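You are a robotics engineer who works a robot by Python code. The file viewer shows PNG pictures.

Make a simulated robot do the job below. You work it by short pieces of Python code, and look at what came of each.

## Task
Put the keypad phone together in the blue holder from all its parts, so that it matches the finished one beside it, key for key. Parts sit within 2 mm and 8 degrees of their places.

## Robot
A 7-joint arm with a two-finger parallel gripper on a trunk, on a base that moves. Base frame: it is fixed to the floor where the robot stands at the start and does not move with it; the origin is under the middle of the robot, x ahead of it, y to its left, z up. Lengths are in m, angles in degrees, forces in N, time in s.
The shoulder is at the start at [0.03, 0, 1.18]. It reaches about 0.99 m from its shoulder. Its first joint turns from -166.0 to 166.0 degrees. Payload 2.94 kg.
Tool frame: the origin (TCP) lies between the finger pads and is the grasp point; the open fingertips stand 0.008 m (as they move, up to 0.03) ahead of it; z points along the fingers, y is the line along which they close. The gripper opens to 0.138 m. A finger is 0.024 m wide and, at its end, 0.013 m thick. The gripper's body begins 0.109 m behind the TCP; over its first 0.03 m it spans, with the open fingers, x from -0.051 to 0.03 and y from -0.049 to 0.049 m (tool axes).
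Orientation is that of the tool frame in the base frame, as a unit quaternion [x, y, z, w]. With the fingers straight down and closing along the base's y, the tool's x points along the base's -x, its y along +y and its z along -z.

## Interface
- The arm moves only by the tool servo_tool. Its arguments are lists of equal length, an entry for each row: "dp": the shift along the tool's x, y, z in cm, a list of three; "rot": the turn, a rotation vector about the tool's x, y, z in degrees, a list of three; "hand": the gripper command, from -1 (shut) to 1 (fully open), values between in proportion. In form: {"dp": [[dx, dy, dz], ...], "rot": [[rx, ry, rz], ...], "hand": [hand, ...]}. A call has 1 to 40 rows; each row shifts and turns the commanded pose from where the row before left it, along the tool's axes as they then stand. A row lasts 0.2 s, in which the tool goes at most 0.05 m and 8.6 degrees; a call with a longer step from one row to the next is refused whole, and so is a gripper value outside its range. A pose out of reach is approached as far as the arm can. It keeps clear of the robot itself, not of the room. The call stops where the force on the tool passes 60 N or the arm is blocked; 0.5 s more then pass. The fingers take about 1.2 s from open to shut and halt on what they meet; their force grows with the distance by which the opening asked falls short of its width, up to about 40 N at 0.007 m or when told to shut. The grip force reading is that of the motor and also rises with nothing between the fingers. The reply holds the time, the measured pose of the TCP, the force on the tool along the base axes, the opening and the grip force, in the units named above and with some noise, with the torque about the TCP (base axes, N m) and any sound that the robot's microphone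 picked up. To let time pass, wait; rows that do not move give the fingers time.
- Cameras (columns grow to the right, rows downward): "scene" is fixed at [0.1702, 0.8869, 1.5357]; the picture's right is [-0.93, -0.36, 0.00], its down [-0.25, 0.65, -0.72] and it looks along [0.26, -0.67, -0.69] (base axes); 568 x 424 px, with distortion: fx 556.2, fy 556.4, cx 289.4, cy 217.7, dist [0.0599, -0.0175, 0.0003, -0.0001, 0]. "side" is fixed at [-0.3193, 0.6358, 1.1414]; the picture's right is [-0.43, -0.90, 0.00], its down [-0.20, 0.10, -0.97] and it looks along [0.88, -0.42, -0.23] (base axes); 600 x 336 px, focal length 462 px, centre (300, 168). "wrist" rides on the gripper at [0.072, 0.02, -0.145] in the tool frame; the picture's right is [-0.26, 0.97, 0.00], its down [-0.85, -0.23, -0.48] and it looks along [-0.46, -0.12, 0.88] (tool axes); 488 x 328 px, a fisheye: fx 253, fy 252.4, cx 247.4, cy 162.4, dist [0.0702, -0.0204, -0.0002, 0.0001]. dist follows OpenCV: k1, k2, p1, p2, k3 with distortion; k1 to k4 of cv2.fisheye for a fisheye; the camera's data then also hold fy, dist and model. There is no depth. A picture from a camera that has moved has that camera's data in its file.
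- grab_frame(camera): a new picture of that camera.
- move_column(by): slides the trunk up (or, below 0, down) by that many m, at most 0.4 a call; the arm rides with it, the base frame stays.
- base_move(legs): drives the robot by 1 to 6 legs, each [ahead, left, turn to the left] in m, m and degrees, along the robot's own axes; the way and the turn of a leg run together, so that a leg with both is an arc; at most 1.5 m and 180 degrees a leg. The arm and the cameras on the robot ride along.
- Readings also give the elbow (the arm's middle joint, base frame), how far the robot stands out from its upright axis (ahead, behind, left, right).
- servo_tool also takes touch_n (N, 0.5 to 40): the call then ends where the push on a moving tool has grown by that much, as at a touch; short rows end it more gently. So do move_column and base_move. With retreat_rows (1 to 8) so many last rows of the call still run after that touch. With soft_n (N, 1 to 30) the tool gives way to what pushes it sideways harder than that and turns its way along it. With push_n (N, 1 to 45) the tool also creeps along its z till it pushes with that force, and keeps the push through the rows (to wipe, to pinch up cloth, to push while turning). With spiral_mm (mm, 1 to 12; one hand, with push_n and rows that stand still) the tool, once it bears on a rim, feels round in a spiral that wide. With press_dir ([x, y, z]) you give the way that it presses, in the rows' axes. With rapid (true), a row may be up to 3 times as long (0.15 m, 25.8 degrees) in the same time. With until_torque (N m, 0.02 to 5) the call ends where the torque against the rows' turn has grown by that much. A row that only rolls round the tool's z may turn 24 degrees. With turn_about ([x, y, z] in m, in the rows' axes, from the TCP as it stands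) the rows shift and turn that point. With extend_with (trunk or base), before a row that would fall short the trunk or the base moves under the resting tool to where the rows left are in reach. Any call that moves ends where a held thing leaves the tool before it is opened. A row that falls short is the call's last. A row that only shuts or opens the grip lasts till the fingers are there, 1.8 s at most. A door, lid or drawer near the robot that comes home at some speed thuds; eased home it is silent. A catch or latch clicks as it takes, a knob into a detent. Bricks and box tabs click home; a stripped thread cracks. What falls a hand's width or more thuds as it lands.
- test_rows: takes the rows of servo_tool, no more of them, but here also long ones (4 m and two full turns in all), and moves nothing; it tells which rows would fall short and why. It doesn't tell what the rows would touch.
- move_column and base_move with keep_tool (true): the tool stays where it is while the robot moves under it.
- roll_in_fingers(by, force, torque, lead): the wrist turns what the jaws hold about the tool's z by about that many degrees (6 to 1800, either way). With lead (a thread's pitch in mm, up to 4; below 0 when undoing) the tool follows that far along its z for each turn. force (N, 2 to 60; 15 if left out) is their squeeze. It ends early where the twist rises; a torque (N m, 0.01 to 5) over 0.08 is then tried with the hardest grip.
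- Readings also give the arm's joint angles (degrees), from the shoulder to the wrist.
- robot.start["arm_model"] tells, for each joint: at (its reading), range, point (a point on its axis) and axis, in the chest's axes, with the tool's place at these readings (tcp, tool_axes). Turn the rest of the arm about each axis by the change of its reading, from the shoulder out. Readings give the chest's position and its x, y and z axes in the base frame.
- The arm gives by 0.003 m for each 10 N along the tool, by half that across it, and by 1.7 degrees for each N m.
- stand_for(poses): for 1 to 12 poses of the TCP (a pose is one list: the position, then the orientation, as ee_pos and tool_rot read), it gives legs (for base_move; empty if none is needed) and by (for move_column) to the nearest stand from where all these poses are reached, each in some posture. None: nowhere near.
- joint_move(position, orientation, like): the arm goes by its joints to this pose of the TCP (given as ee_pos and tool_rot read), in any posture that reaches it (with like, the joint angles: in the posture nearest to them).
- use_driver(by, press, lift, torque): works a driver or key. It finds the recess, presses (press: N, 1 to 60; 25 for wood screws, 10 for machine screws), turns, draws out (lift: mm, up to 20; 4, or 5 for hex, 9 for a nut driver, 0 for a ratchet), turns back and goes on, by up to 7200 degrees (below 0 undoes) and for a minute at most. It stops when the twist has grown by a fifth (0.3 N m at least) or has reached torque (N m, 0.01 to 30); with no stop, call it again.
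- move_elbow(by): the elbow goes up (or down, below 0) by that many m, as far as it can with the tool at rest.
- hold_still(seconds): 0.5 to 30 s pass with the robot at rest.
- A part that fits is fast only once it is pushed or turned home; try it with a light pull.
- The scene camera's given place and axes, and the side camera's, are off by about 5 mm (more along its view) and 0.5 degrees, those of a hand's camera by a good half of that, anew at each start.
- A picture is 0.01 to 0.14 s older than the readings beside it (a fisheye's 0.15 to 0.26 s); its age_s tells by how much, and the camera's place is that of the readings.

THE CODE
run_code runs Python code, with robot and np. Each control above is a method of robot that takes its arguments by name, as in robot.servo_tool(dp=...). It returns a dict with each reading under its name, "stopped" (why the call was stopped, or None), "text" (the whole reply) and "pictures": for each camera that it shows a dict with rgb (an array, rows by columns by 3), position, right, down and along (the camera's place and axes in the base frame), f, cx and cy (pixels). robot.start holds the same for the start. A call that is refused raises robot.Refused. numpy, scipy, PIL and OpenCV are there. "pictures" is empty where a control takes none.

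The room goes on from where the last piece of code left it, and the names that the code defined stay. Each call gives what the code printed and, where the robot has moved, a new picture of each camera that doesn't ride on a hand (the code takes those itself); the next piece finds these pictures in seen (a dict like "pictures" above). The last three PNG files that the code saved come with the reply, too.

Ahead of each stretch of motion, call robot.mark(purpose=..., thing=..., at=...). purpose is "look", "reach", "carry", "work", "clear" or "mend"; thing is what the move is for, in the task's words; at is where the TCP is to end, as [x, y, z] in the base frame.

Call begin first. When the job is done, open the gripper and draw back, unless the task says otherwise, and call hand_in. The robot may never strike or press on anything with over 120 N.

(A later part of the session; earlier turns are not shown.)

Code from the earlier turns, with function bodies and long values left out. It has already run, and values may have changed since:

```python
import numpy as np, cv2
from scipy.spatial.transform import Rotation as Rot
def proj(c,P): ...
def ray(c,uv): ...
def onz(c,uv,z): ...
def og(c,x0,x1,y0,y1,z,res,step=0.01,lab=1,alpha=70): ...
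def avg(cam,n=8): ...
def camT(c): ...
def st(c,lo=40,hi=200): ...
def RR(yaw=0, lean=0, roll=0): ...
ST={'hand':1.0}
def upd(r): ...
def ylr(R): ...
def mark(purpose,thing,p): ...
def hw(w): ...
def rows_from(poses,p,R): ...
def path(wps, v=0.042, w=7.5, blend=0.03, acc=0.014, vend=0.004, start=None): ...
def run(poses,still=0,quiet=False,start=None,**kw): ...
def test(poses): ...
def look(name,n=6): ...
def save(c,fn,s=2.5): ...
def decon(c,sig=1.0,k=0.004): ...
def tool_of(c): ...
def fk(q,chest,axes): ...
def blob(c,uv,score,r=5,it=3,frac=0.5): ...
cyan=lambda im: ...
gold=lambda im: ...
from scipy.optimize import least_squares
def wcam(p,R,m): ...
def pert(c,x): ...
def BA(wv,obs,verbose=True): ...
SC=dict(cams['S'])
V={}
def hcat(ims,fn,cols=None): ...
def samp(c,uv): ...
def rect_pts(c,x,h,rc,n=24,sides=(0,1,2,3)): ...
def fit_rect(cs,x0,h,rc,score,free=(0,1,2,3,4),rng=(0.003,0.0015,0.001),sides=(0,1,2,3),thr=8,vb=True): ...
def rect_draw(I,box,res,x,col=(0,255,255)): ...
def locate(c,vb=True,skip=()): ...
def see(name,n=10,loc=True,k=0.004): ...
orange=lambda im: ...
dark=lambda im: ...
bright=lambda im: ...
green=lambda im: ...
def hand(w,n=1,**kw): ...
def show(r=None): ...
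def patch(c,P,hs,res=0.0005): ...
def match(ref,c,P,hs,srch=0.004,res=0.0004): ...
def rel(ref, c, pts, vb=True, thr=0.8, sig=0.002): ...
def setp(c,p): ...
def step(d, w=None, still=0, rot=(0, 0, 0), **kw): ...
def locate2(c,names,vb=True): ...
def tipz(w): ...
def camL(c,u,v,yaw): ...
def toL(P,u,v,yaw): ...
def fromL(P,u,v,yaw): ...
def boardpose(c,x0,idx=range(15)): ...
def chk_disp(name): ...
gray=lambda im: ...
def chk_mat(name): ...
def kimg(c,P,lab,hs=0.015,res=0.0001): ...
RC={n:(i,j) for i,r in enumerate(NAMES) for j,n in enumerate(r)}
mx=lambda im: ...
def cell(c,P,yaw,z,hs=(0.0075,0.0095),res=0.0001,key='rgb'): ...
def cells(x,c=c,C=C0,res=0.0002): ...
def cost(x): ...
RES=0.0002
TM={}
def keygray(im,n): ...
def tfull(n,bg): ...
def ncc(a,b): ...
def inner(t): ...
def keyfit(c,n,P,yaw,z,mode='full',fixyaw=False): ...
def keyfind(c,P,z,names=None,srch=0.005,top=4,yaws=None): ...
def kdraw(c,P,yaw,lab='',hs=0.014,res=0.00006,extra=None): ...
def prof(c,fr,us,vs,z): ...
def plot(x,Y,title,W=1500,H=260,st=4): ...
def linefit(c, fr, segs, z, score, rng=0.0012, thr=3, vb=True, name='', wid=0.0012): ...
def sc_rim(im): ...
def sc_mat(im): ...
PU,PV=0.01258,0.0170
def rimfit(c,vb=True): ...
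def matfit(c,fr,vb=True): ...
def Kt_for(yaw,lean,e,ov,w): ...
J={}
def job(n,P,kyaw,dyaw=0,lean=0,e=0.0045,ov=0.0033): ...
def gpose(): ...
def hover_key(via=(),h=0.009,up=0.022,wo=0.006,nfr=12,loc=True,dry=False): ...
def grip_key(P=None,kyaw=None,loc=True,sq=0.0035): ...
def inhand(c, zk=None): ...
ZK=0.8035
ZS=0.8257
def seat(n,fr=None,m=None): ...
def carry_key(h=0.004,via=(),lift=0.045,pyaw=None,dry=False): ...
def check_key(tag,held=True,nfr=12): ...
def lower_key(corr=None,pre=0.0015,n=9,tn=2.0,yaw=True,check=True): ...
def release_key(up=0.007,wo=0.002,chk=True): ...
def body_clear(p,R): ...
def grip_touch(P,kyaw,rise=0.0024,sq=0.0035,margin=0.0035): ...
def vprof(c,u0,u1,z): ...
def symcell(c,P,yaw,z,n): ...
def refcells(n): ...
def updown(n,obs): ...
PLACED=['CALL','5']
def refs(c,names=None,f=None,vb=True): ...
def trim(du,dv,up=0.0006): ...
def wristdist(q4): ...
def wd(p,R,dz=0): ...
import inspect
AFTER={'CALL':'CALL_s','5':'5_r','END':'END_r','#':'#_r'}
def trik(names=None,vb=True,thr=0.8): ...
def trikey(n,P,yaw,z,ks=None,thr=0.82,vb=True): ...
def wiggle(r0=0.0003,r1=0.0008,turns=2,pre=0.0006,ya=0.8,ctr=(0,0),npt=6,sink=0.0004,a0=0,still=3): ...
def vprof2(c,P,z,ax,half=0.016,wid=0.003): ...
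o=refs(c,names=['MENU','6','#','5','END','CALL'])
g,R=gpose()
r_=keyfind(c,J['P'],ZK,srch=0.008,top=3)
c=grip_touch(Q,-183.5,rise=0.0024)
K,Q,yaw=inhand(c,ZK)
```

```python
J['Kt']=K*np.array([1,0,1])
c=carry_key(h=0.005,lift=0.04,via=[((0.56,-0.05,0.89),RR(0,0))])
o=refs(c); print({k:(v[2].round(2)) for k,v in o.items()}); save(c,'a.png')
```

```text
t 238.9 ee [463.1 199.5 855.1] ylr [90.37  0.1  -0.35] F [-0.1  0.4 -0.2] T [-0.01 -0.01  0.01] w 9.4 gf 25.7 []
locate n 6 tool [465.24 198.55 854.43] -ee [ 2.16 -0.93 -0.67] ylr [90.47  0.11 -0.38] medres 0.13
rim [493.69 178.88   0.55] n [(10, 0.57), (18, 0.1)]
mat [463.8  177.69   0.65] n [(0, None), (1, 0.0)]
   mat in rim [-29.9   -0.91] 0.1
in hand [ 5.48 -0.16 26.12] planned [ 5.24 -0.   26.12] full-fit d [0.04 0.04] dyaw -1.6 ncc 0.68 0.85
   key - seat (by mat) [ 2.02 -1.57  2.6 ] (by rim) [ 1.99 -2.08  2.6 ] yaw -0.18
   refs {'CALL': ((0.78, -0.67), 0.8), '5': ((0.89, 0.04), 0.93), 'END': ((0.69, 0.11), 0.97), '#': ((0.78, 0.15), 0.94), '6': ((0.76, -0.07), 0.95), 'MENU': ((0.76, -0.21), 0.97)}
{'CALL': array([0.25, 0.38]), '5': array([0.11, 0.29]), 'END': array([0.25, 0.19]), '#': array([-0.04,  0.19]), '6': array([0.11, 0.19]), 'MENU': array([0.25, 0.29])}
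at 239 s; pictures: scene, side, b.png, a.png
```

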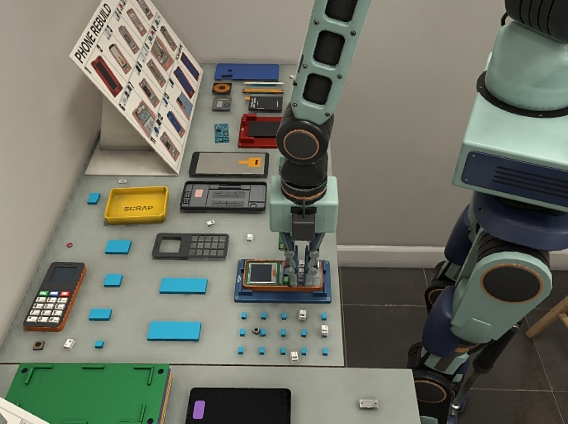

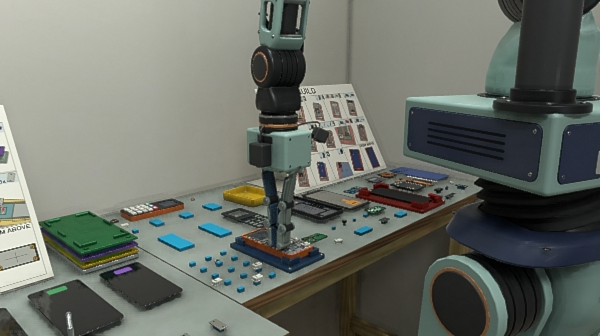

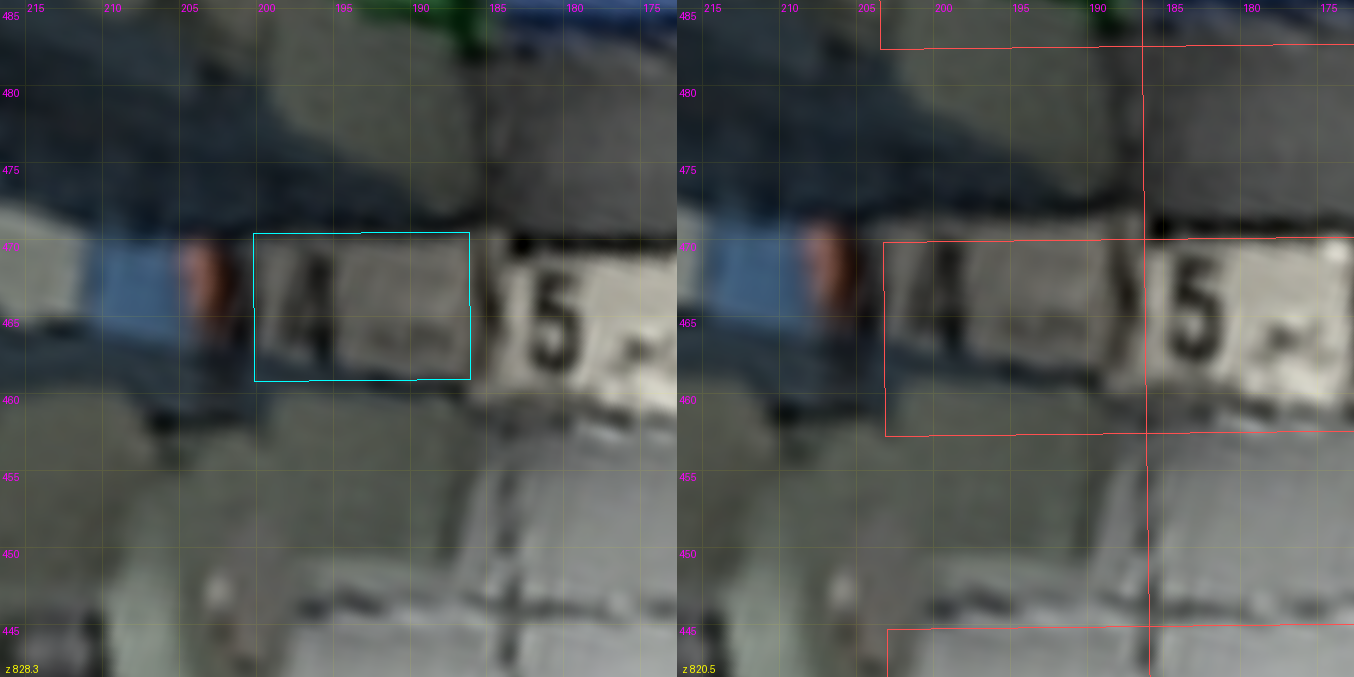

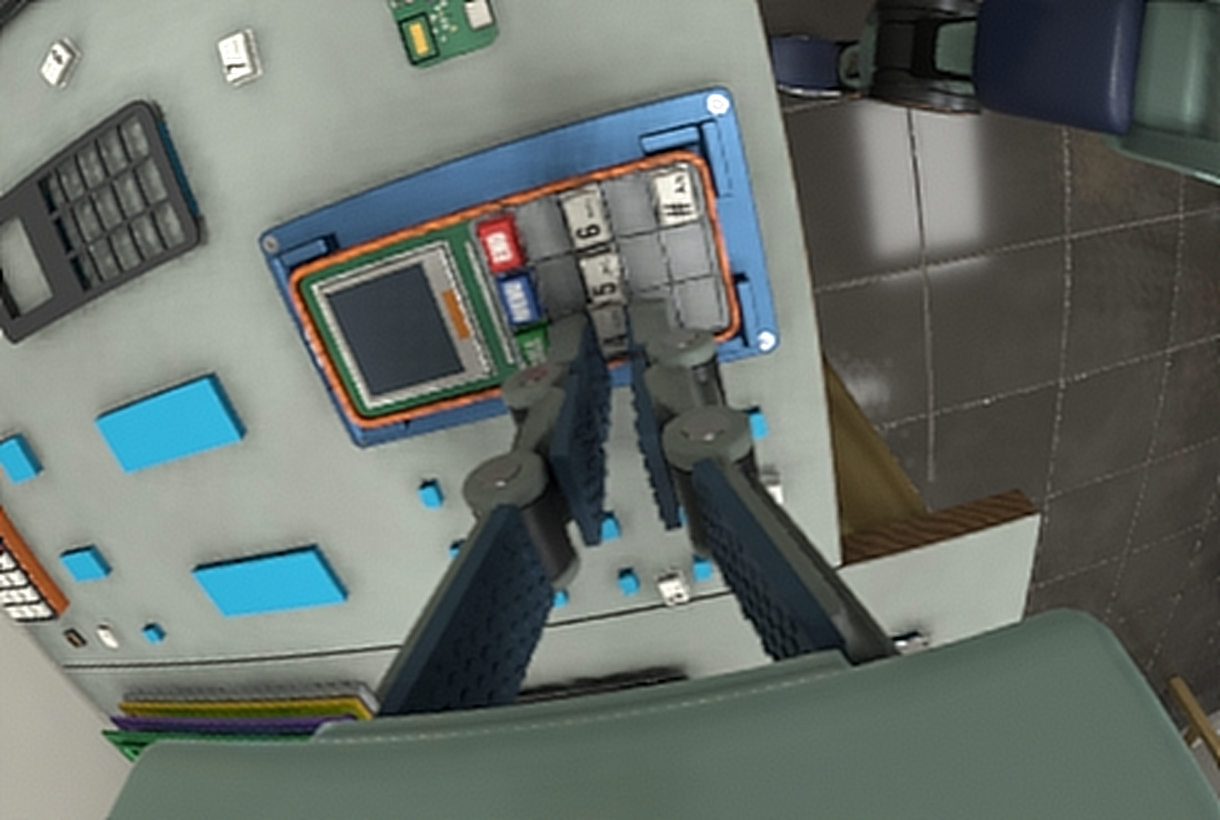

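```python
HS=0.00112
def aim(c,bias=0.0005,vb=True):
    # held key against the pocket, as the seated keys show the mat to lie
    f=rimfit(c,False); o=refs(c,f=f,vb=False); n=J['n']; i,j=RC[n]
    A_=[];b_=[];w_=[]
    for k,(d,s,sl) in o.items():
        if s<0.85 or k==n: continue
        t=d-HS*sl+([0,0.0002] if k in('CALL','END','MENU') else 0); x,y=(2-RC[k][0])*PU,(1-RC[k][1])*PV
        A_+=[[1,0,-y],[0,1,x]]; b_+=list(t)
    A_.append([0,0,0.04]); b_.append(0)
    A_=np.array(A_); b_=np.array(b_); m=np.linalg.lstsq(A_,b_,rcond=None)[0]
    x,y=(2-i)*PU,(1-j)*PV; po=np.array([m[0]-y*m[2],m[1]+x*m[2]])
    K,Q,yaw=inhand(c); Q=Q-c['tR'][:,1]*K[1]*0.6; d=Q-c['position']; sl=d[:2]/-d[2]
    S,_=seat(n,f); e=Q[:2]-bias*sl-S[:2]-po; ey=(yaw-f[2]-np.degrees(m[2])+180)%360-180
    print('   AIM refs %d mat'%((len(b_)-1)//2),(m[:2]*1000).round(2),'rot %.2f'%np.degrees(m[2]),'| key - pocket',(e*1000).round(2),'height %.2f'%((Q[2]+bias-ZS-HS)*1000),'yaw %.2f'%ey)
    J['e2']=e; J['ey']=ey; return e
e=aim(c)
step([[-e[0]*.5,-e[1]*.5,0.0005],[-e[0]*.5,-e[1]*.5,-0.0003]],still=3)
c=check_key('_p2'); e=aim(c)
```

```text
in hand [ 5.48 -0.16 26.12] planned [ 5.24 -0.   26.12] full-fit d [0.04 0.04] dyaw -1.6 ncc 0.68 0.85
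   AIM refs 5 mat [ 0.62 -0.17] rot 0.00 | key - pocket [ 1.22 -2.1 ] height 1.98 yaw -0.08
t 240.0 ee [461.6 202.5 855.2] ylr [90.37  0.1  -0.35] F [ 0.1 -0.3 -0. ] T [-0.04 -0.03  0.01] w 9.4 gf 25.3 []
locate n 1 tool [461.93 202.31 854.11] -ee [ 0.29 -0.16 -1.09] ylr [ 9.044e+01 -1.000e-02 -3.700e-01] medres None
rim [ 4.9273e+02  1.7990e+02 -4.0000e-02] n [(7, 0.17), (19, 0.33)]
mat [ 4.6250e+02  1.7912e+02 -4.0000e-02] n [(2, 0.1), (1, 0.0)]
   mat in rim [-30.22  -0.8 ] 0.0
in hand [ 5.48 -0.16 26.12] planned [ 5.24 -0.   26.12] full-fit d [-0.01 -0.19] dyaw -2.2 ncc 0.62 0.85
   key - seat (by mat) [-0.21  0.7   2.29] (by rim) [-0.53  0.31  2.29] yaw 0.49
in hand [ 5.48 -0.16 26.12] planned [ 5.24 -0.   26.12] full-fit d [-0.01 -0.19] dyaw -2.2 ncc 0.62 0.85
   AIM refs 6 mat [-0.66 -0.27] rot 0.24 | key - pocket [0.05 0.39] height 1.67 yaw 0.24
at 240 s; pictures: scene, side, b.png
```

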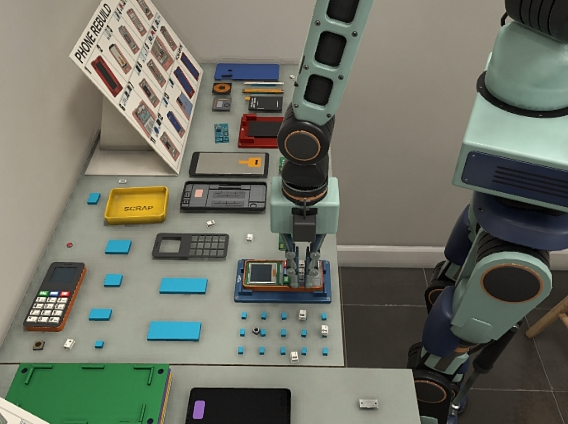

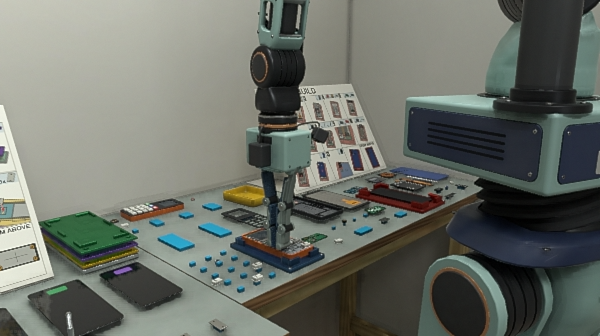

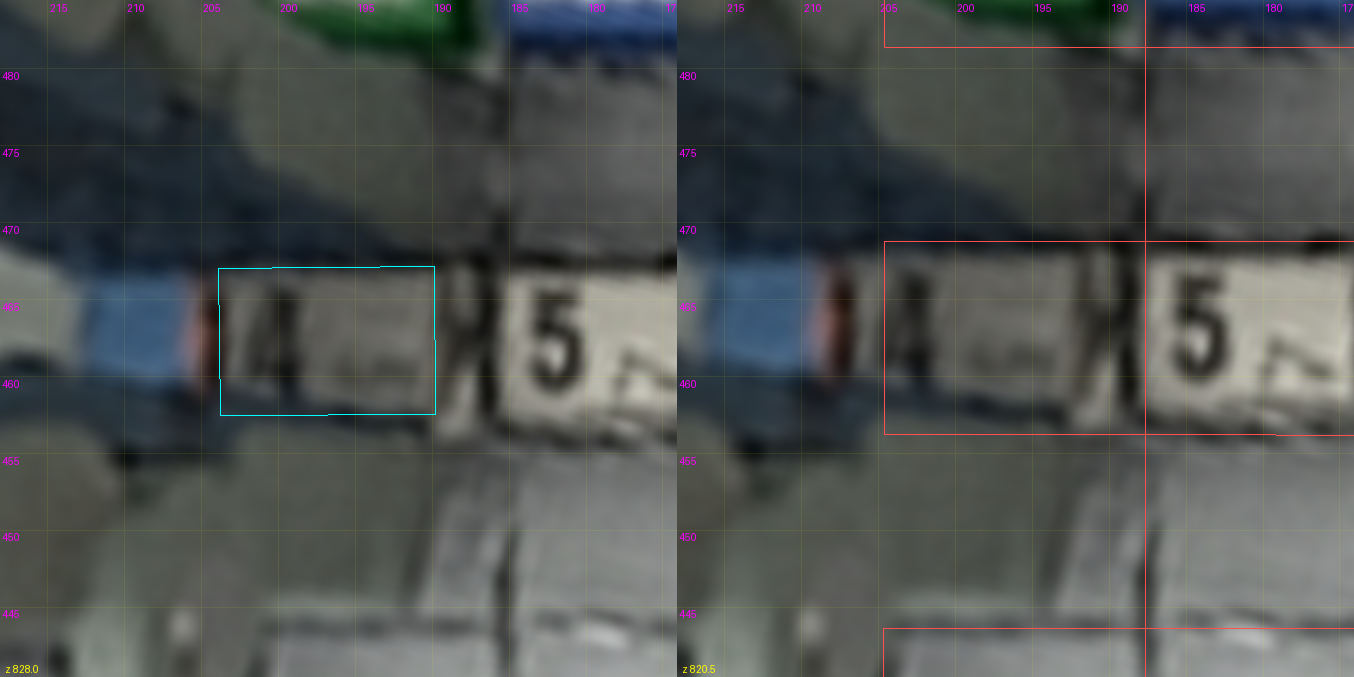

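```python
step([[0,-0.00025,-0.0006]]+[[0,0,-0.0007]]*6,touch_n=2)
c=check_key('_d'); e=aim(c)
```

```text
t 242.2 ee [461.8 202.8 853.5] ylr [90.37  0.1  -0.35] F [-0.4  0.4  0.4] T [-0.01  0.01 -0.02] w 9.4 gf 25.1 ['stopped in row 7: the force on the tool changed by as much as was asked; the commanded pose now lies on the ro']
locate n 4 tool [463.13 200.78 852.59] -ee [ 1.35 -2.07 -0.91] ylr [ 9.036e+01  2.000e-02 -3.800e-01] medres 0.07
rim [4.9363e+02 1.7877e+02 4.2000e-01] n [(10, 0.3), (19, 0.05)]
mat [4.6358e+02 1.7805e+02 1.4000e-01] n [(0, None), (2, 0.04)]
   mat in rim [-30.05  -0.5 ] -0.28
in hand [ 5.46 -0.18 26.12] planned [ 5.24 -0.   26.12] full-fit d [0.   0.02] dyaw -1.9 ncc 0.71 0.84
   key - seat (by mat) [-0.02  0.28  0.77] (by rim) [-0.08  0.18  0.77] yaw 0.22
in hand [ 5.46 -0.18 26.12] planned [ 5.24 -0.   26.12] full-fit d [0.   0.02] dyaw -1.9 ncc 0.71 0.84
   AIM refs 6 mat [-0.44 -0.15] rot -0.04 | key - pocket [0.18 0.14] height 0.15 yaw -0.03
at 242 s; pictures: scene, side, b.png
```

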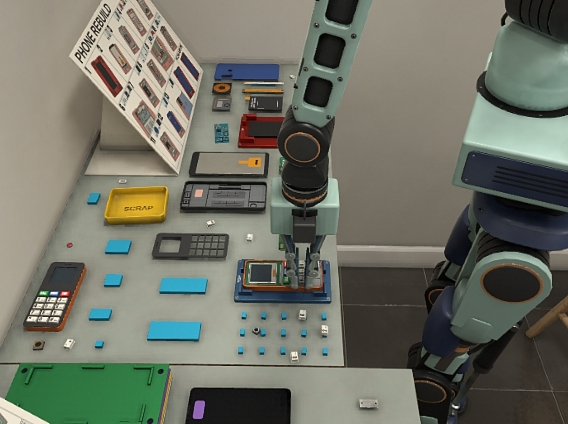

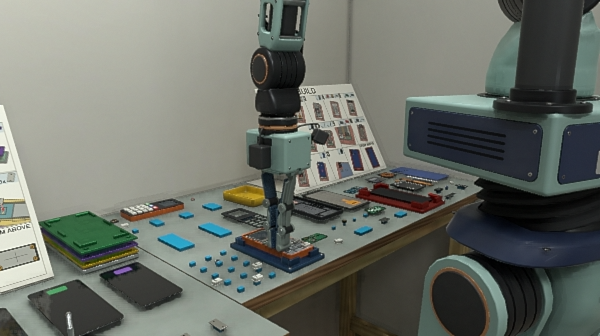

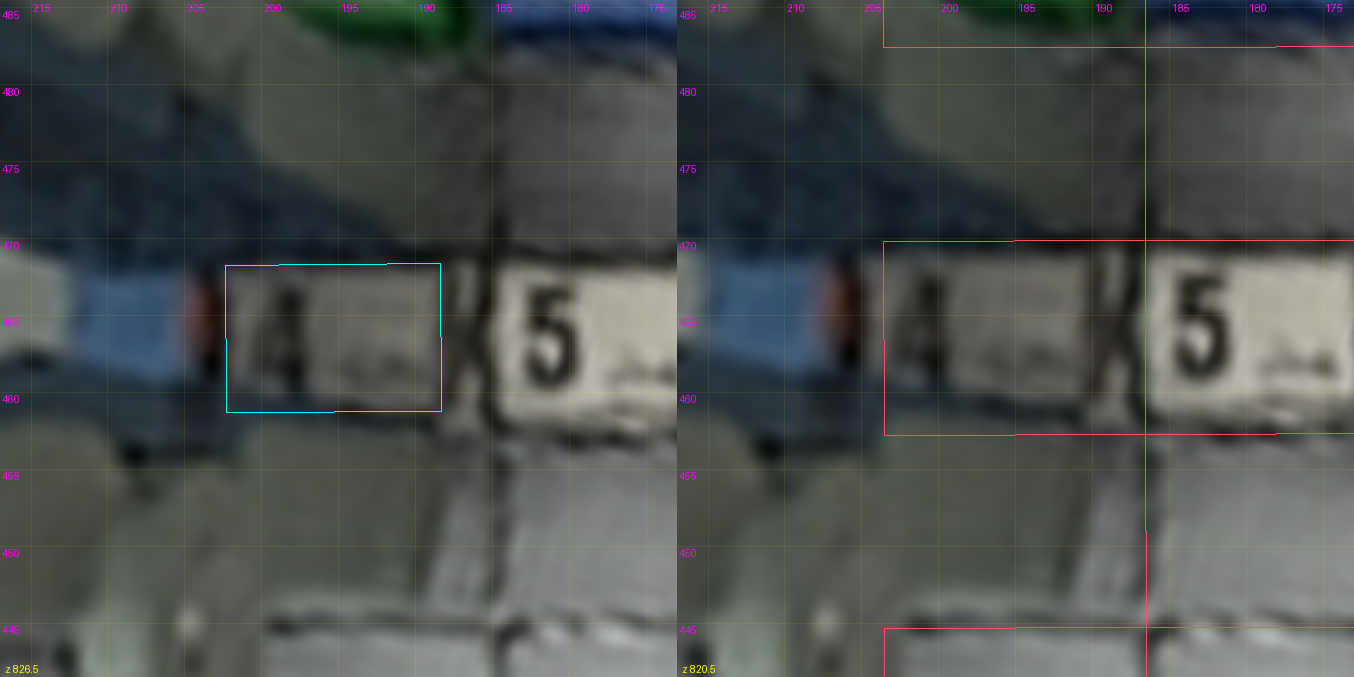

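```python
best=sorted([(np.linalg.norm(V[k]['position']-[0.817,0.31,0.8]),k) for k in V if 'position' in V[k] and 10<proj(V[k],np.array([0.817,0.31,0.8]))[0][0]<478 and 10<proj(V[k],np.array([0.817,0.31,0.8]))[0][1]<260])[:6]; print(best)
S2=dict(SC,rgb=avg('scene',10)['rgb'])
hcat([og(V[best[0][1]],0.76,0.88,0.24,0.36,0.803,0.0002),og(S2,0.76,0.88,0.24,0.36,0.803,0.0002)],'a.png')
for ln in (16,18,20,22):
    R=RR(-9,ln); g=np.array([0.817,0.31,ZK])-R@Kt_for(-9,ln,0.0035,0.004,0.014); print(ln,wd(g,R),body_clear(g,R))
```

```text
[(np.float64(0.18170449168878877), 'ba0'), (np.float64(0.18395925997909526), 'ba1'), (np.float64(0.23032312322521276), 'di1'), (np.float64(0.23771161893669207), 'di0'), (np.float64(0.2726968701144484), 'ma1'), (np.float64(0.28029797016953767), 'ma0')]
16 0.6914075488065947 body max u 843 min v 259 min z 928
18 0.6836474230133173 body max u 838 min v 260 min z 926
20 0.6761187445050494 body max u 833 min v 260 min z 924
22 0.6688386532524792 body max u 827 min v 261 min z 922
at 242 s; pictures: a.png
```

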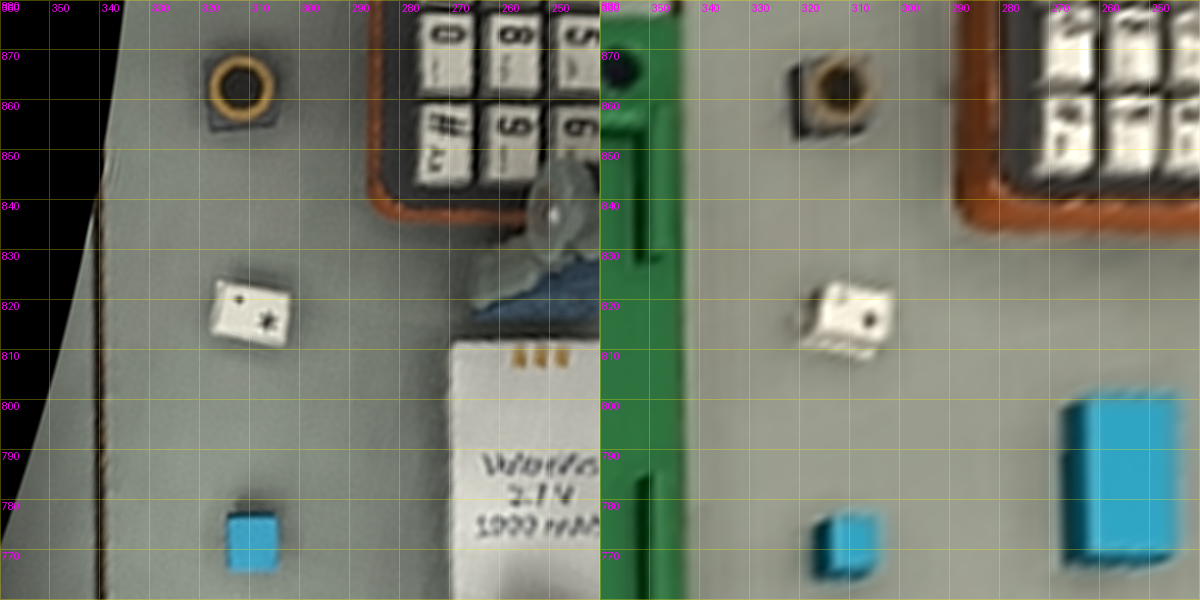

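```python
mark('clear','key 4',ST['p']+[0,0,0.02])
hand(J['w']+0.0012); PLACED.append('4')
job('*',(0.817,0.310,ZK),171,dyaw=-180,lean=18,e=0.005,ov=0.004)
c=hover_key(up=0.022,h=0.011,wo=0.005,loc=False,via=[((0.62,0.25,0.885),RR(40,9))])
r_=keyfind(c,J['P'],ZK,srch=0.006,top=2)
hcat([kimg(c,J['P'],'*',0.032,0.0001)],'b.png'); save(c,'a.png')
```

```text
t 242.9 ee [461.9 202.9 854.5] ylr [90.37  0.1  -0.35] F [-0.  -0.1 -0.1] T [0. 0. 0.] w 10.5 gf 0.1 []
t 247.3 ee [813.8 309.7 842.2] ylr [-8.86 17.67 -0.28] F [-0.1 -0.1  0. ] T [-0.01  0.    0.02] w 18.9 gf 0.1 []
chain [814.2 310.5 842.8]
    * [816.9  310.79 803.5 ] yaw 171.5 ncc 0.719 0.842 inner d [ 0.64 -0.18]
    1 [816.64 310.74 803.5 ] yaw 170.8 ncc 0.700 0.592 inner d [ 0.97 -0.23]
at 247 s; pictures: scene, side, b.png, a.png
```

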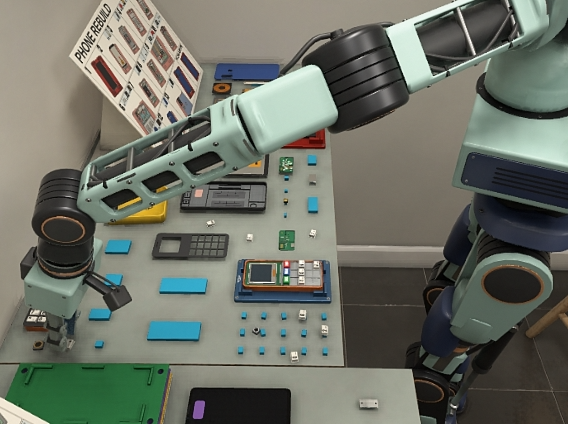

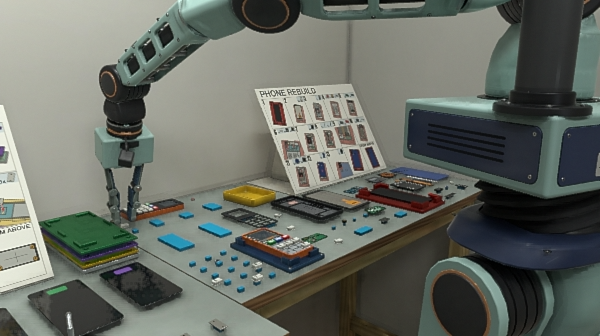

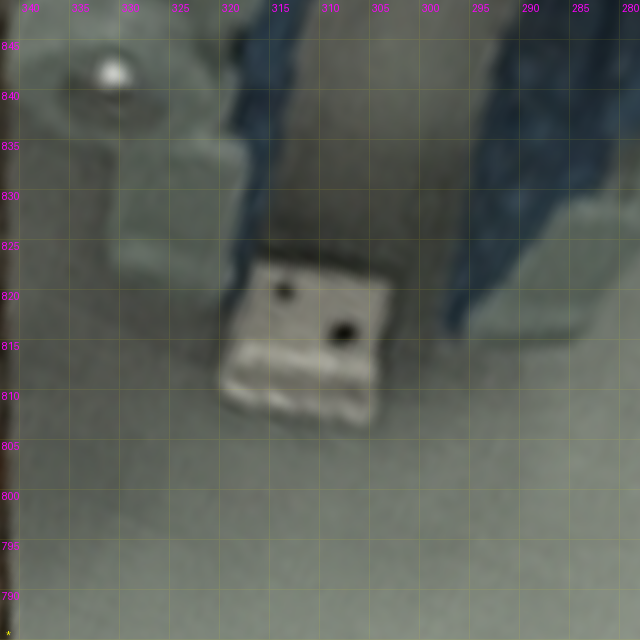

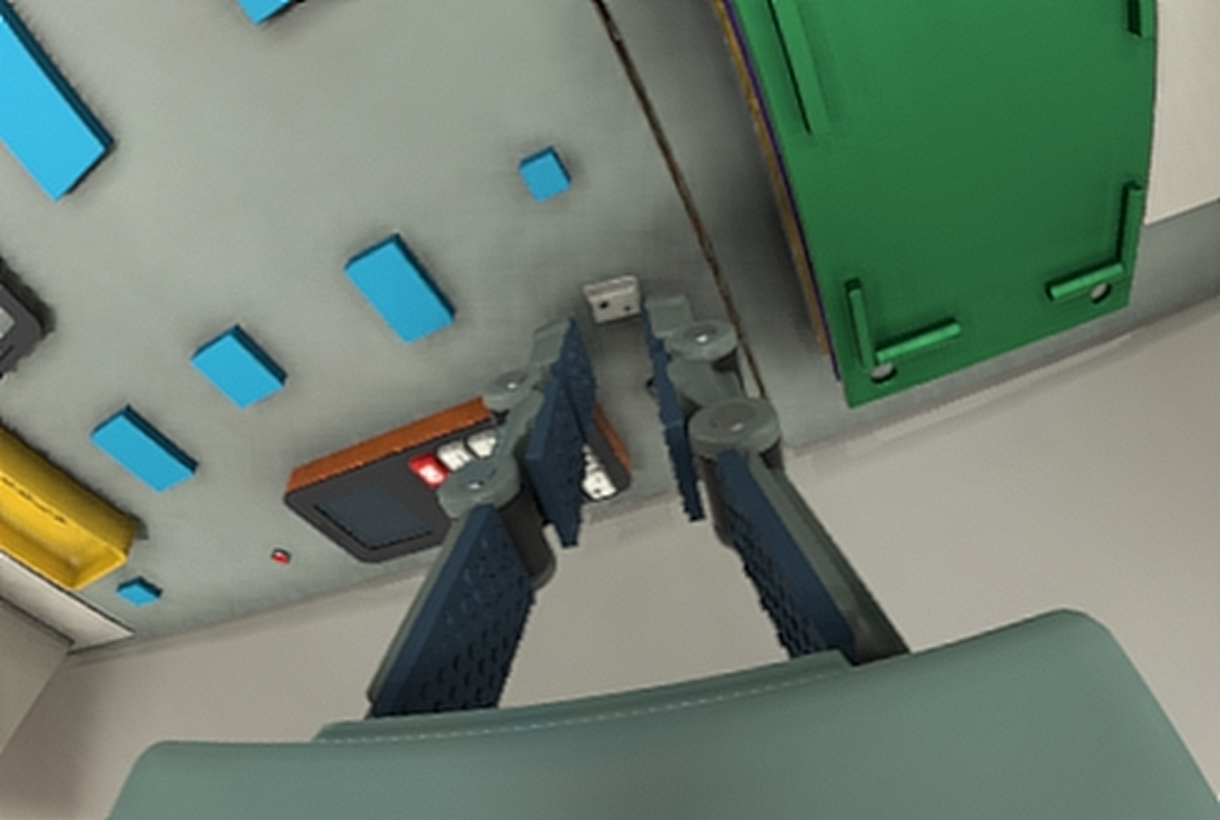

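```python
Q,y=np.array(r_[0][2]),r_[0][3]
J['e']=0.0045
c=grip_touch(Q+[0.0005,0,0],171.3,rise=0.0019)
K,Q,yaw=inhand(c,ZK)
hcat([kdraw(V['*_t'],Q,yaw),kdraw(c,Q,yaw)],'a.png')
```

```text
t 249.5 ee [815.  311.  831.6] ylr [-8.77 18.03 -0.1 ] F [-0.2 -0.6  0.7] T [ 0.01  0.01 -0.01] w 18.9 gf 0.1 ['stopped in row 4: the force on the tool changed by as much as was asked; the commanded pose now lies on the ro']
touch: ee z 831.6 model z 830.2
remaining [-0.64 -1.12  1.49] yaw 172.4 ncc 0.72 0.81
t 250.9 ee [814.1 308.4 836. ] ylr [-8.77 18.03 -0.1 ] F [-0.7  0.6  0.8] T [-0.    0.02 -0.04] w 18.9 gf 0.1 []
t 251.5 ee [814.2 310.  837.5] ylr [-8.770e+00  1.828e+01 -1.000e-02] F [-0.4  0.2  1.1] T [ 0.01  0.01 -0.02] w 10.5 gf 0.1 []
t 252.0 ee [814.2 310.  837.4] ylr [-8.75 18.27 -0.13] F [0.4 0.1 2.3] T [-0.06 -0.04 -0.02] w 11.0 gf 0.1 []
in hand [ 8.93  0.69 26.75] planned [ 6.45 -0.   27.57] full-fit d [3.59 1.32] dyaw 8.3 ncc -0.03 0.49
at 252 s; pictures: scene, side, a.png
```

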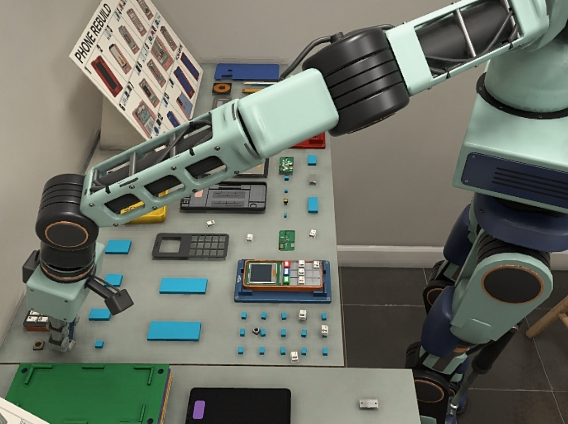

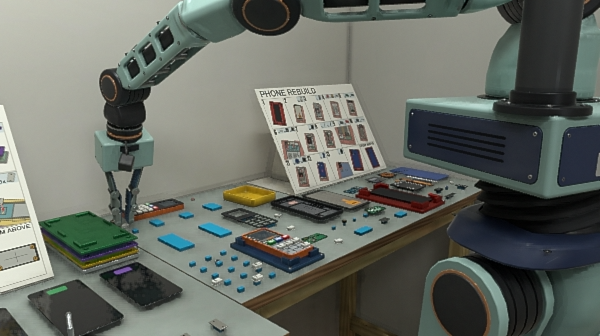

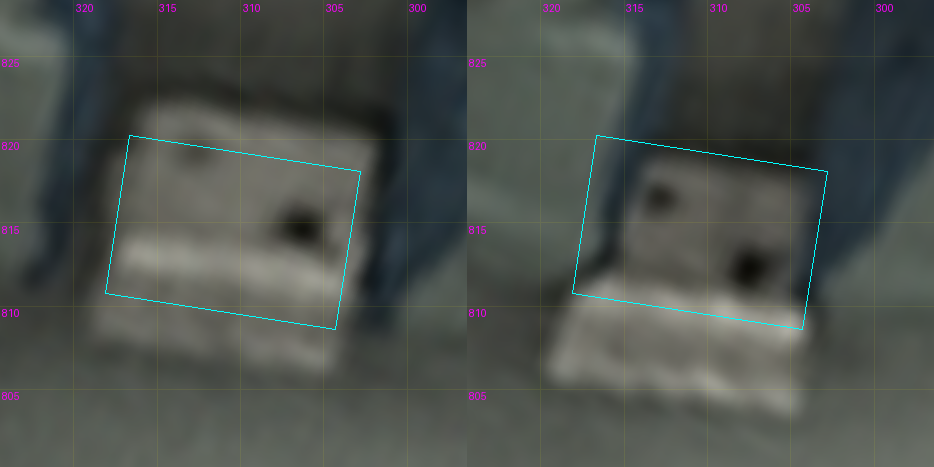

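```python
mark('mend','key *',gpose()[0])
ct=V['*_t']; Qt,yt,_=keyfit(ct,'*',J['P'],171.3,ZK); Qt,_,_=keyfit(ct,'*',Qt,yt,ZK,'inner',True)
hand(0.019)
step([[0.0003,0,-0.002],[0.0002,0,-0.0018]],still=3)
c=see('*_t2',10,loc=False); p=c['tp'].copy(); p[2]=ct['tp'][2]+(c['ee'][2]-ct['ee'][2]); setp(c,p)
Q,y,s=keyfit(c,'*',Qt,171.3,ZK); Q,_,s2=keyfit(c,'*',Q,y,ZK,'inner',True)
print('rise by ee',(c['ee'][2]-ct['ee'][2])*1000,'remaining',((Q-c['tR']@J['Kt']-p)*1000).round(2),y,s,s2, 'key',Q*1000,Qt*1000)
hcat([kdraw(ct,Qt,yt),kdraw(c,Q,y)],'a.png')
pts=[(0.771,0.3095),(0.785,0.257)]
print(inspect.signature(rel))
```

```text
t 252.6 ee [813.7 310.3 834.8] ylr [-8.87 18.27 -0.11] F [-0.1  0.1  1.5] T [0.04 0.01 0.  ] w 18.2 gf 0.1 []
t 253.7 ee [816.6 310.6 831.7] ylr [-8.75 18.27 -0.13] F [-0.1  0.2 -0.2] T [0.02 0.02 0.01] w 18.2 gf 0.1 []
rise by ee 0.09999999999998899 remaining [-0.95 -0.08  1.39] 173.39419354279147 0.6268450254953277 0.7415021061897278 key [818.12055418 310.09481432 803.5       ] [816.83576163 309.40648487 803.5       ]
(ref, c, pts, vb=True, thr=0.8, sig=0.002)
at 254 s; pictures: scene, side, a.png
```

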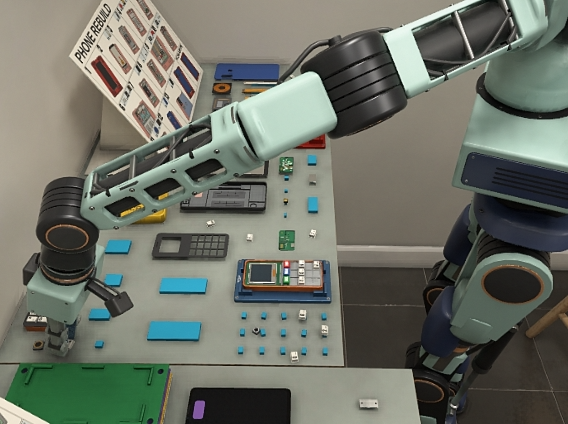

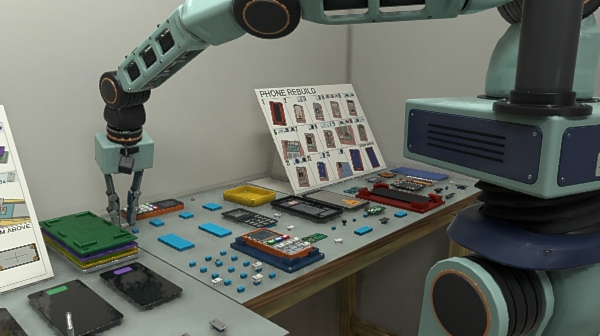

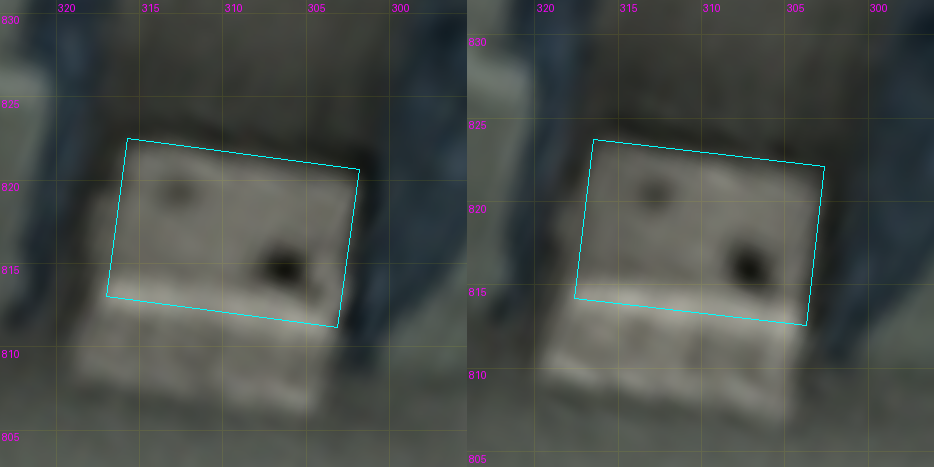

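```python
def autopts(c,z=0.803,n=40,mask=None):
    G=cv2.cvtColor(np.clip(c['rgb'],0,255).astype(np.uint8),cv2.COLOR_RGB2GRAY); M=np.zeros(G.shape,np.uint8); M[12:215,12:-12]=255; M[105:,170:320]=0
    pts=cv2.goodFeaturesToTrack(G,n,0.03,10,mask=M).reshape(-1,2)
    return [np.ravel(onz(c,q,z)) for q in pts]
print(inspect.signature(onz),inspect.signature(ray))
pts=[p for p in autopts(ct) if p[1]<0.335 and p[0]<0.83]
print(len(pts))
c2=dict(c); out=rel(ct,c2,pts); print(type(out)); print(c2['tp']*1000,ct['tp']*1000, out if not isinstance(out,dict) else out['tp']*1000)
```

```text
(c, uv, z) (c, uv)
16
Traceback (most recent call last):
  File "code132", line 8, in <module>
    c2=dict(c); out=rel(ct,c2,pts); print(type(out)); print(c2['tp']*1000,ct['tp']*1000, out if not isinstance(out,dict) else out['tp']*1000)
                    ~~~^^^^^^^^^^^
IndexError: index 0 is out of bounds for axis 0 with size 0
at 254 s; pictures: none, as the robot has not moved
```

```python
def flow(ref,c,zf=lambda P:0.801,keep=lambda P:True,vb=True):
    g=lambda c_: cv2.cvtColor(np.clip(c_['rgb'],0,255).astype(np.uint8),cv2.COLOR_RGB2GRAY)
    G0,G1=g(ref),g(c); M=np.zeros(G0.shape,np.uint8); M[10:235,10:-10]=255; M[112:,165:325]=0
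    q=cv2.goodFeaturesToTrack(G0,80,0.01,7,mask=M).reshape(-1,2)
    P=[np.ravel(onz(ref,a,zf(np.ravel(onz(ref,a,0.801))))) for a in q]; ok=[keep(p) and np.linalg.norm(p-ref['position'])<0.33 for p in P]
    q=q[ok]; P=np.array(P)[ok]; q0=proj(c,P).astype(np.float32)
    q1,st,er=cv2.calcOpticalFlowPyrLK(G0,G1,q.astype(np.float32),q0.copy(),winSize=(13,13),maxLevel=1,flags=cv2.OPTFLOW_USE_INITIAL_FLOW,criteria=(3,50,0.002)); st=st.ravel()>0
    P=P[st]; q1=q1[st]
    def res(x):
        Rm=Rot.from_rotvec(x[3:]*1e-3).as_matrix(); P2=c['tp']+(P-c['tp']-x[:3]*1e-3)@Rm
        return np.r_[(proj(c,P2)-q1).ravel(),x[3:]*0.06]
    s=least_squares(res,np.zeros(6),loss='soft_l1',f_scale=0.1)
    p=c['tp']+s.x[:3]*1e-3
    if vb: print('   flow n',len(P),'tool - ref',((p-ref['tp'])*1000).round(2),'by ee',((c['ee']-ref['ee'])*1000).round(2),'medres %.2f'%np.median(np.abs(s.fun[:-3])))
    return p
kp=lambda P:P[1]<0.34 and P[0]<0.83
p=flow(ct,c,keep=kp); flow(ct,V['*_g'],keep=kp); flow(ct,V['*_h'],keep=kp)
```

```text
flow n 21 tool - ref [ 0.2  -0.59  0.74] by ee [ 1.57 -0.37  0.1 ] medres 0.07
   flow n 21 tool - ref [-0.54 -0.84  5.03] by ee [-0.79 -0.99  5.8 ] medres 0.14
   flow n 21 tool - ref [-1.03 -2.72 10.65] by ee [-1.21 -1.26 10.6 ] medres 0.20
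at 254 s; pictures: none, as the robot has not moved
```

```python
hand(J['w']-0.0035); step([0,0,0],still=1)
c=see('*_g',12,loc=False); p=flow(ct,c,keep=kp); setp(c,p); ST['p']=p
K,Q,yaw=inhand(c,ZK)
hcat([kdraw(c,Q,yaw)],'a.png')
```

```text
t 254.6 ee [816.3 309.9 831.8] ylr [-8.75 18.27 -0.13] F [-0.2 -0.   0.2] T [ 0.01 -0.01  0.03] w 14.0 gf 16.7 []
t 255.2 ee [816.2 310.2 831.8] ylr [-8.75 18.27 -0.13] F [-0.  -0.4  0.2] T [-0.01 -0.01 -0.01] w 14.0 gf 16.5 []
   flow n 21 tool - ref [ 0.37 -1.08  0.76] by ee [ 1.21 -0.77  0.2 ] medres 0.07
in hand [ 6.74 -0.26 26.71] planned [ 6.45 -0.   27.57] full-fit d [-0.85  0.25] dyaw 1.5 ncc 0.56 0.74
at 255 s; pictures: scene, side, a.png
```

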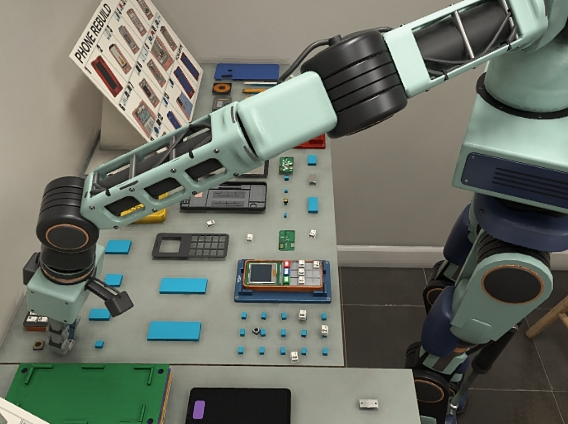

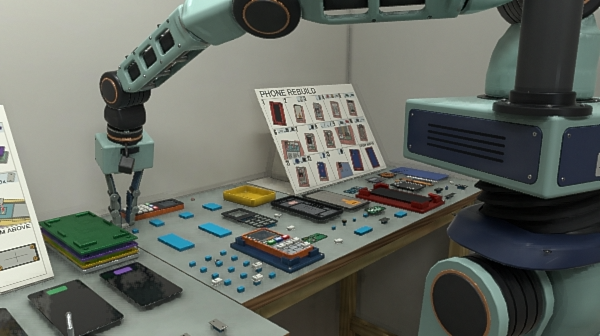

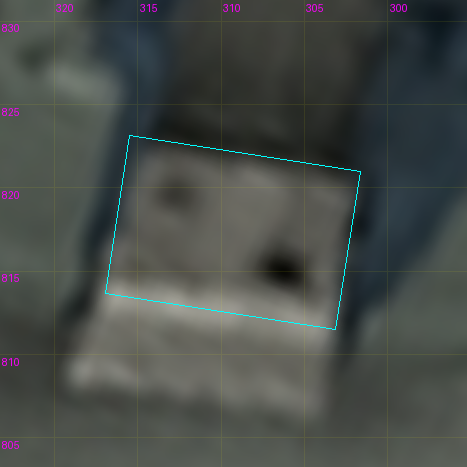

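```python
J['Kt']=K*np.array([1,0,1])
c=carry_key(h=0.009,lift=0.04,via=[((0.63,0.26,0.89),RR(85,18))])
e=aim(c,bias=0.0011); save(c,'a.png')
```

```text
t 261.9 ee [440.5 195.7 863.1] ylr [-1.7964e+02  1.8150e+01  7.0000e-02] F [-0.2  0.2 -0.2] T [-0.02 -0.03  0.02] w 14.0 gf 16.2 []
locate n 11 tool [442.23 194.21 861.98] -ee [ 1.76 -1.52 -1.12] ylr [-1.7973e+02  1.8000e+01 -8.0000e-02] medres 0.11
rim [ 4.949e+02  1.785e+02 -1.000e-02] n [(1, 0.0), (17, 0.15)]
mat [464.28 178.49   0.6 ] n [(5, 0.04), (5, 0.17)]
   mat in rim [-3.062e+01 -2.000e-02] 0.62
in hand [ 6.9  -0.14 26.65] planned [ 6.74 -0.   26.71] full-fit d [-0.23  0.04] dyaw -1.4 ncc 0.56 0.67
   key - seat (by mat) [ 1.61 -0.84  8.8 ] (by rim) [ 0.71 -0.73  8.8 ] yaw -0.34
in hand [ 6.9  -0.14 26.65] planned [ 6.74 -0.   26.71] full-fit d [-0.23  0.04] dyaw -1.4 ncc 0.56 0.67
   AIM refs 7 mat [-0.94 -0.09] rot 0.30 | key - pocket [ 2.6  -0.74] height 8.78 yaw -0.02
at 262 s; pictures: scene, side, b.png, a.png
```

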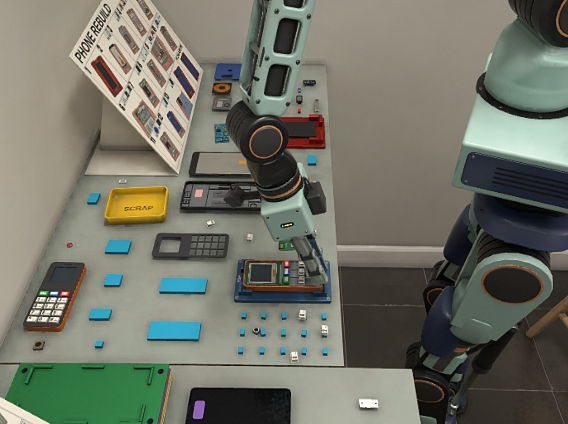

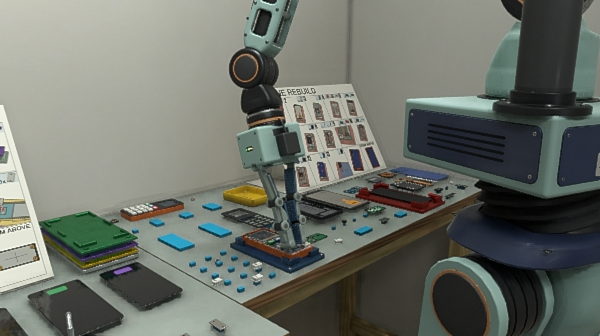

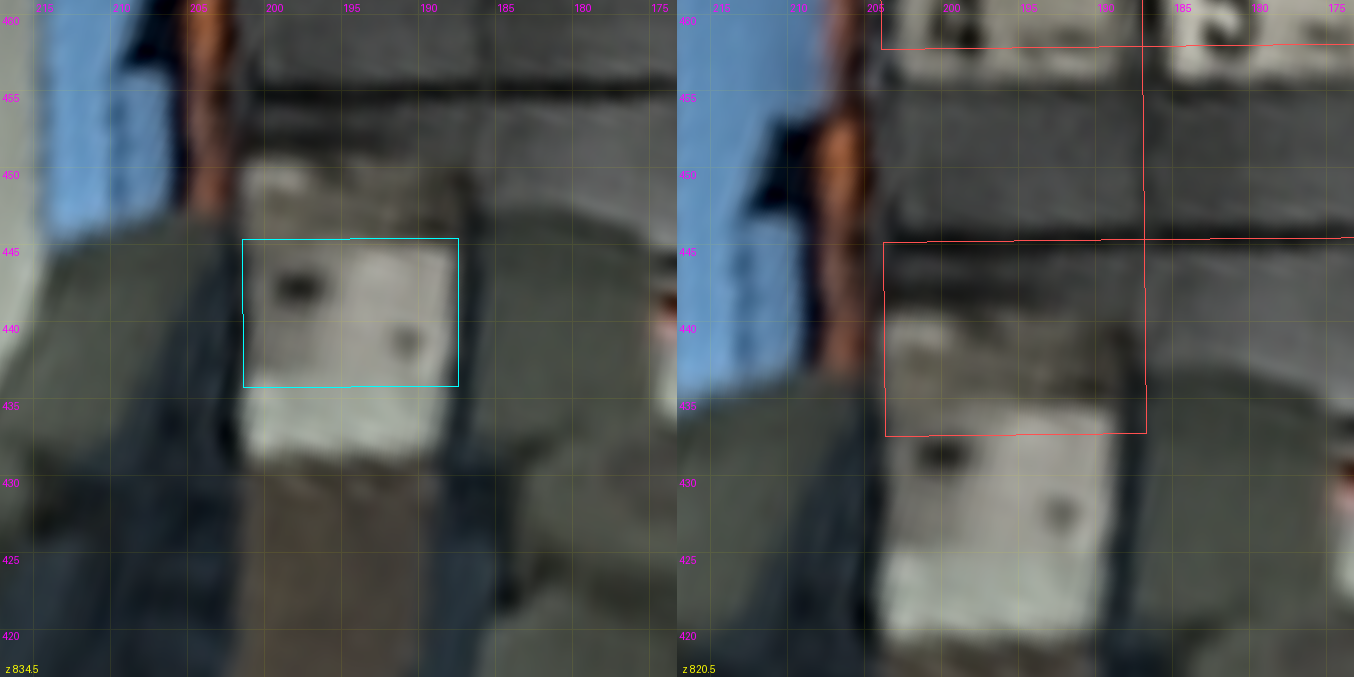

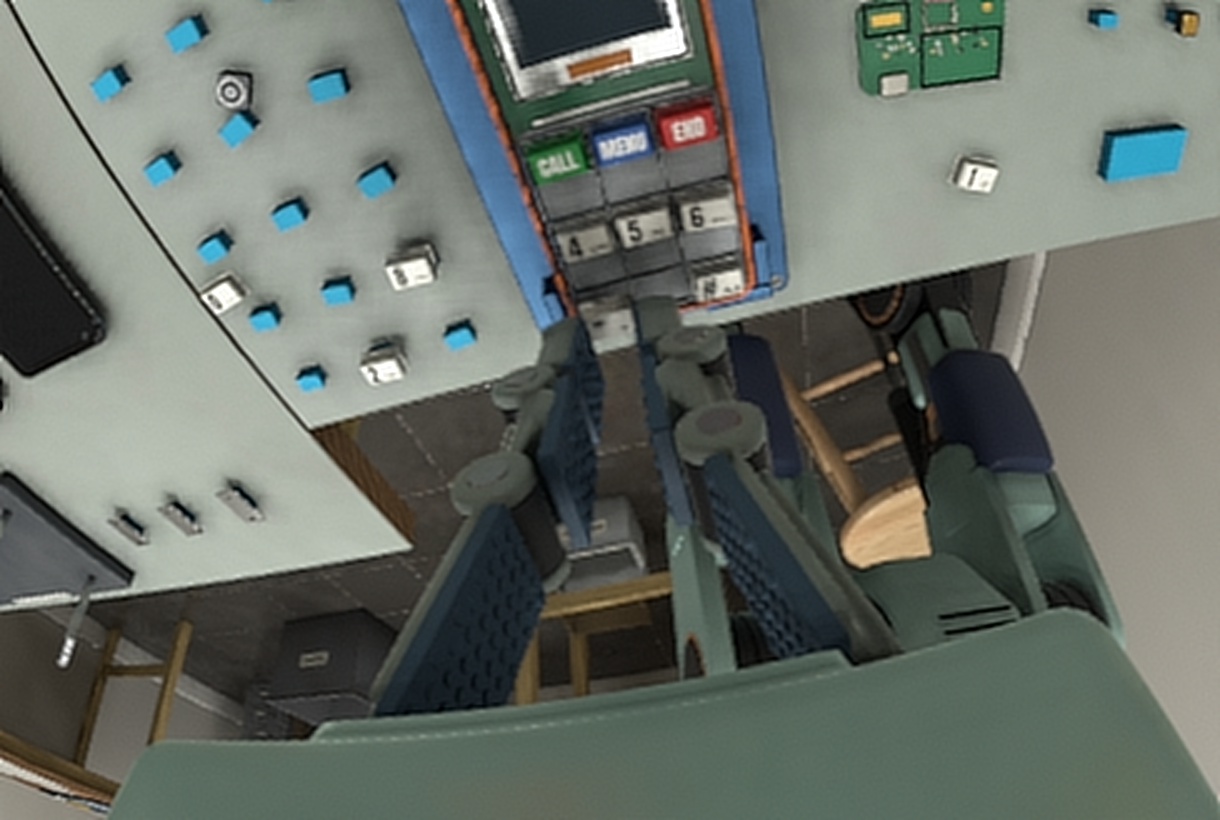

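```python
T=TM['*']; print(T.shape,RES)
def blobs(G,res,guess,r=0.0017):
    # dark marks in a key-aligned cell picture; returns (up,left) from the cell centre
    H,W=G.shape[:2]; G=G if G.ndim==2 else G.mean(2); a=((H-1)/2-np.arange(H))*res; b=((W-1)/2-np.arange(W))*res; A_,B_=np.meshgrid(a,b,indexing='ij'); out=[]
    for g in guess:
        g=np.array(g,float)
        for _ in range(5):
            m=np.hypot(A_-g[0],B_-g[1])<r; lv=np.percentile(G[m],60); w=np.clip(lv-G,0,None)*m; w=w**1.5; g=np.array([(w*A_).sum(),(w*B_).sum()])/w.sum()
        out.append(g)
    return np.array(out)
gs=[(0.0009,0.0034),(-0.0024,-0.0033)]
print('template',blobs(T.astype(float),RES,gs)*1000)
ims=[]
for k in ['ba0','ba1']:
    Q0_,y0_,s_=keyfit(V[k],'*',np.array([0.817,0.31,0.8039]),171,0.8039); print(k,Q0_*1000,y0_,s_,blobs(cell(V[k],Q0_,y0_,0.8039),0.0001,gs)*1000); ims.append(kdraw(V[k],Q0_,y0_))
K,Q,yaw=inhand(c); bl=blobs(cell(c,Q,yaw,Q[2]),0.0001,gs); print('held',bl*1000)
hcat(ims+[kdraw(c,Q,yaw)],'a.png')
```

```text
(70, 90, 3) 0.0002
template [[ 1.55558484  3.22533518]
 [-1.82303085 -3.17059054]]
ba0 [817.26811476 309.64041067 803.9       ] 171.36188402821782 0.9249765979688799 [[ 1.18776165  3.30743265]
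 [-2.28413216 -2.93243804]]
ba1 [814.98603875 308.9210301  803.9       ] 170.7332529892424 0.9200814655095156 [[ 1.22506281  3.21810441]
 [-2.28123311 -3.12689016]]
in hand [ 6.9  -0.14 26.65] planned [ 6.74 -0.   26.71] full-fit d [-0.23  0.04] dyaw -1.4 ncc 0.56 0.67
held [[ 1.66867456  3.43017945]
 [-1.88833826 -3.58202998]]
at 262 s; pictures: a.png
```

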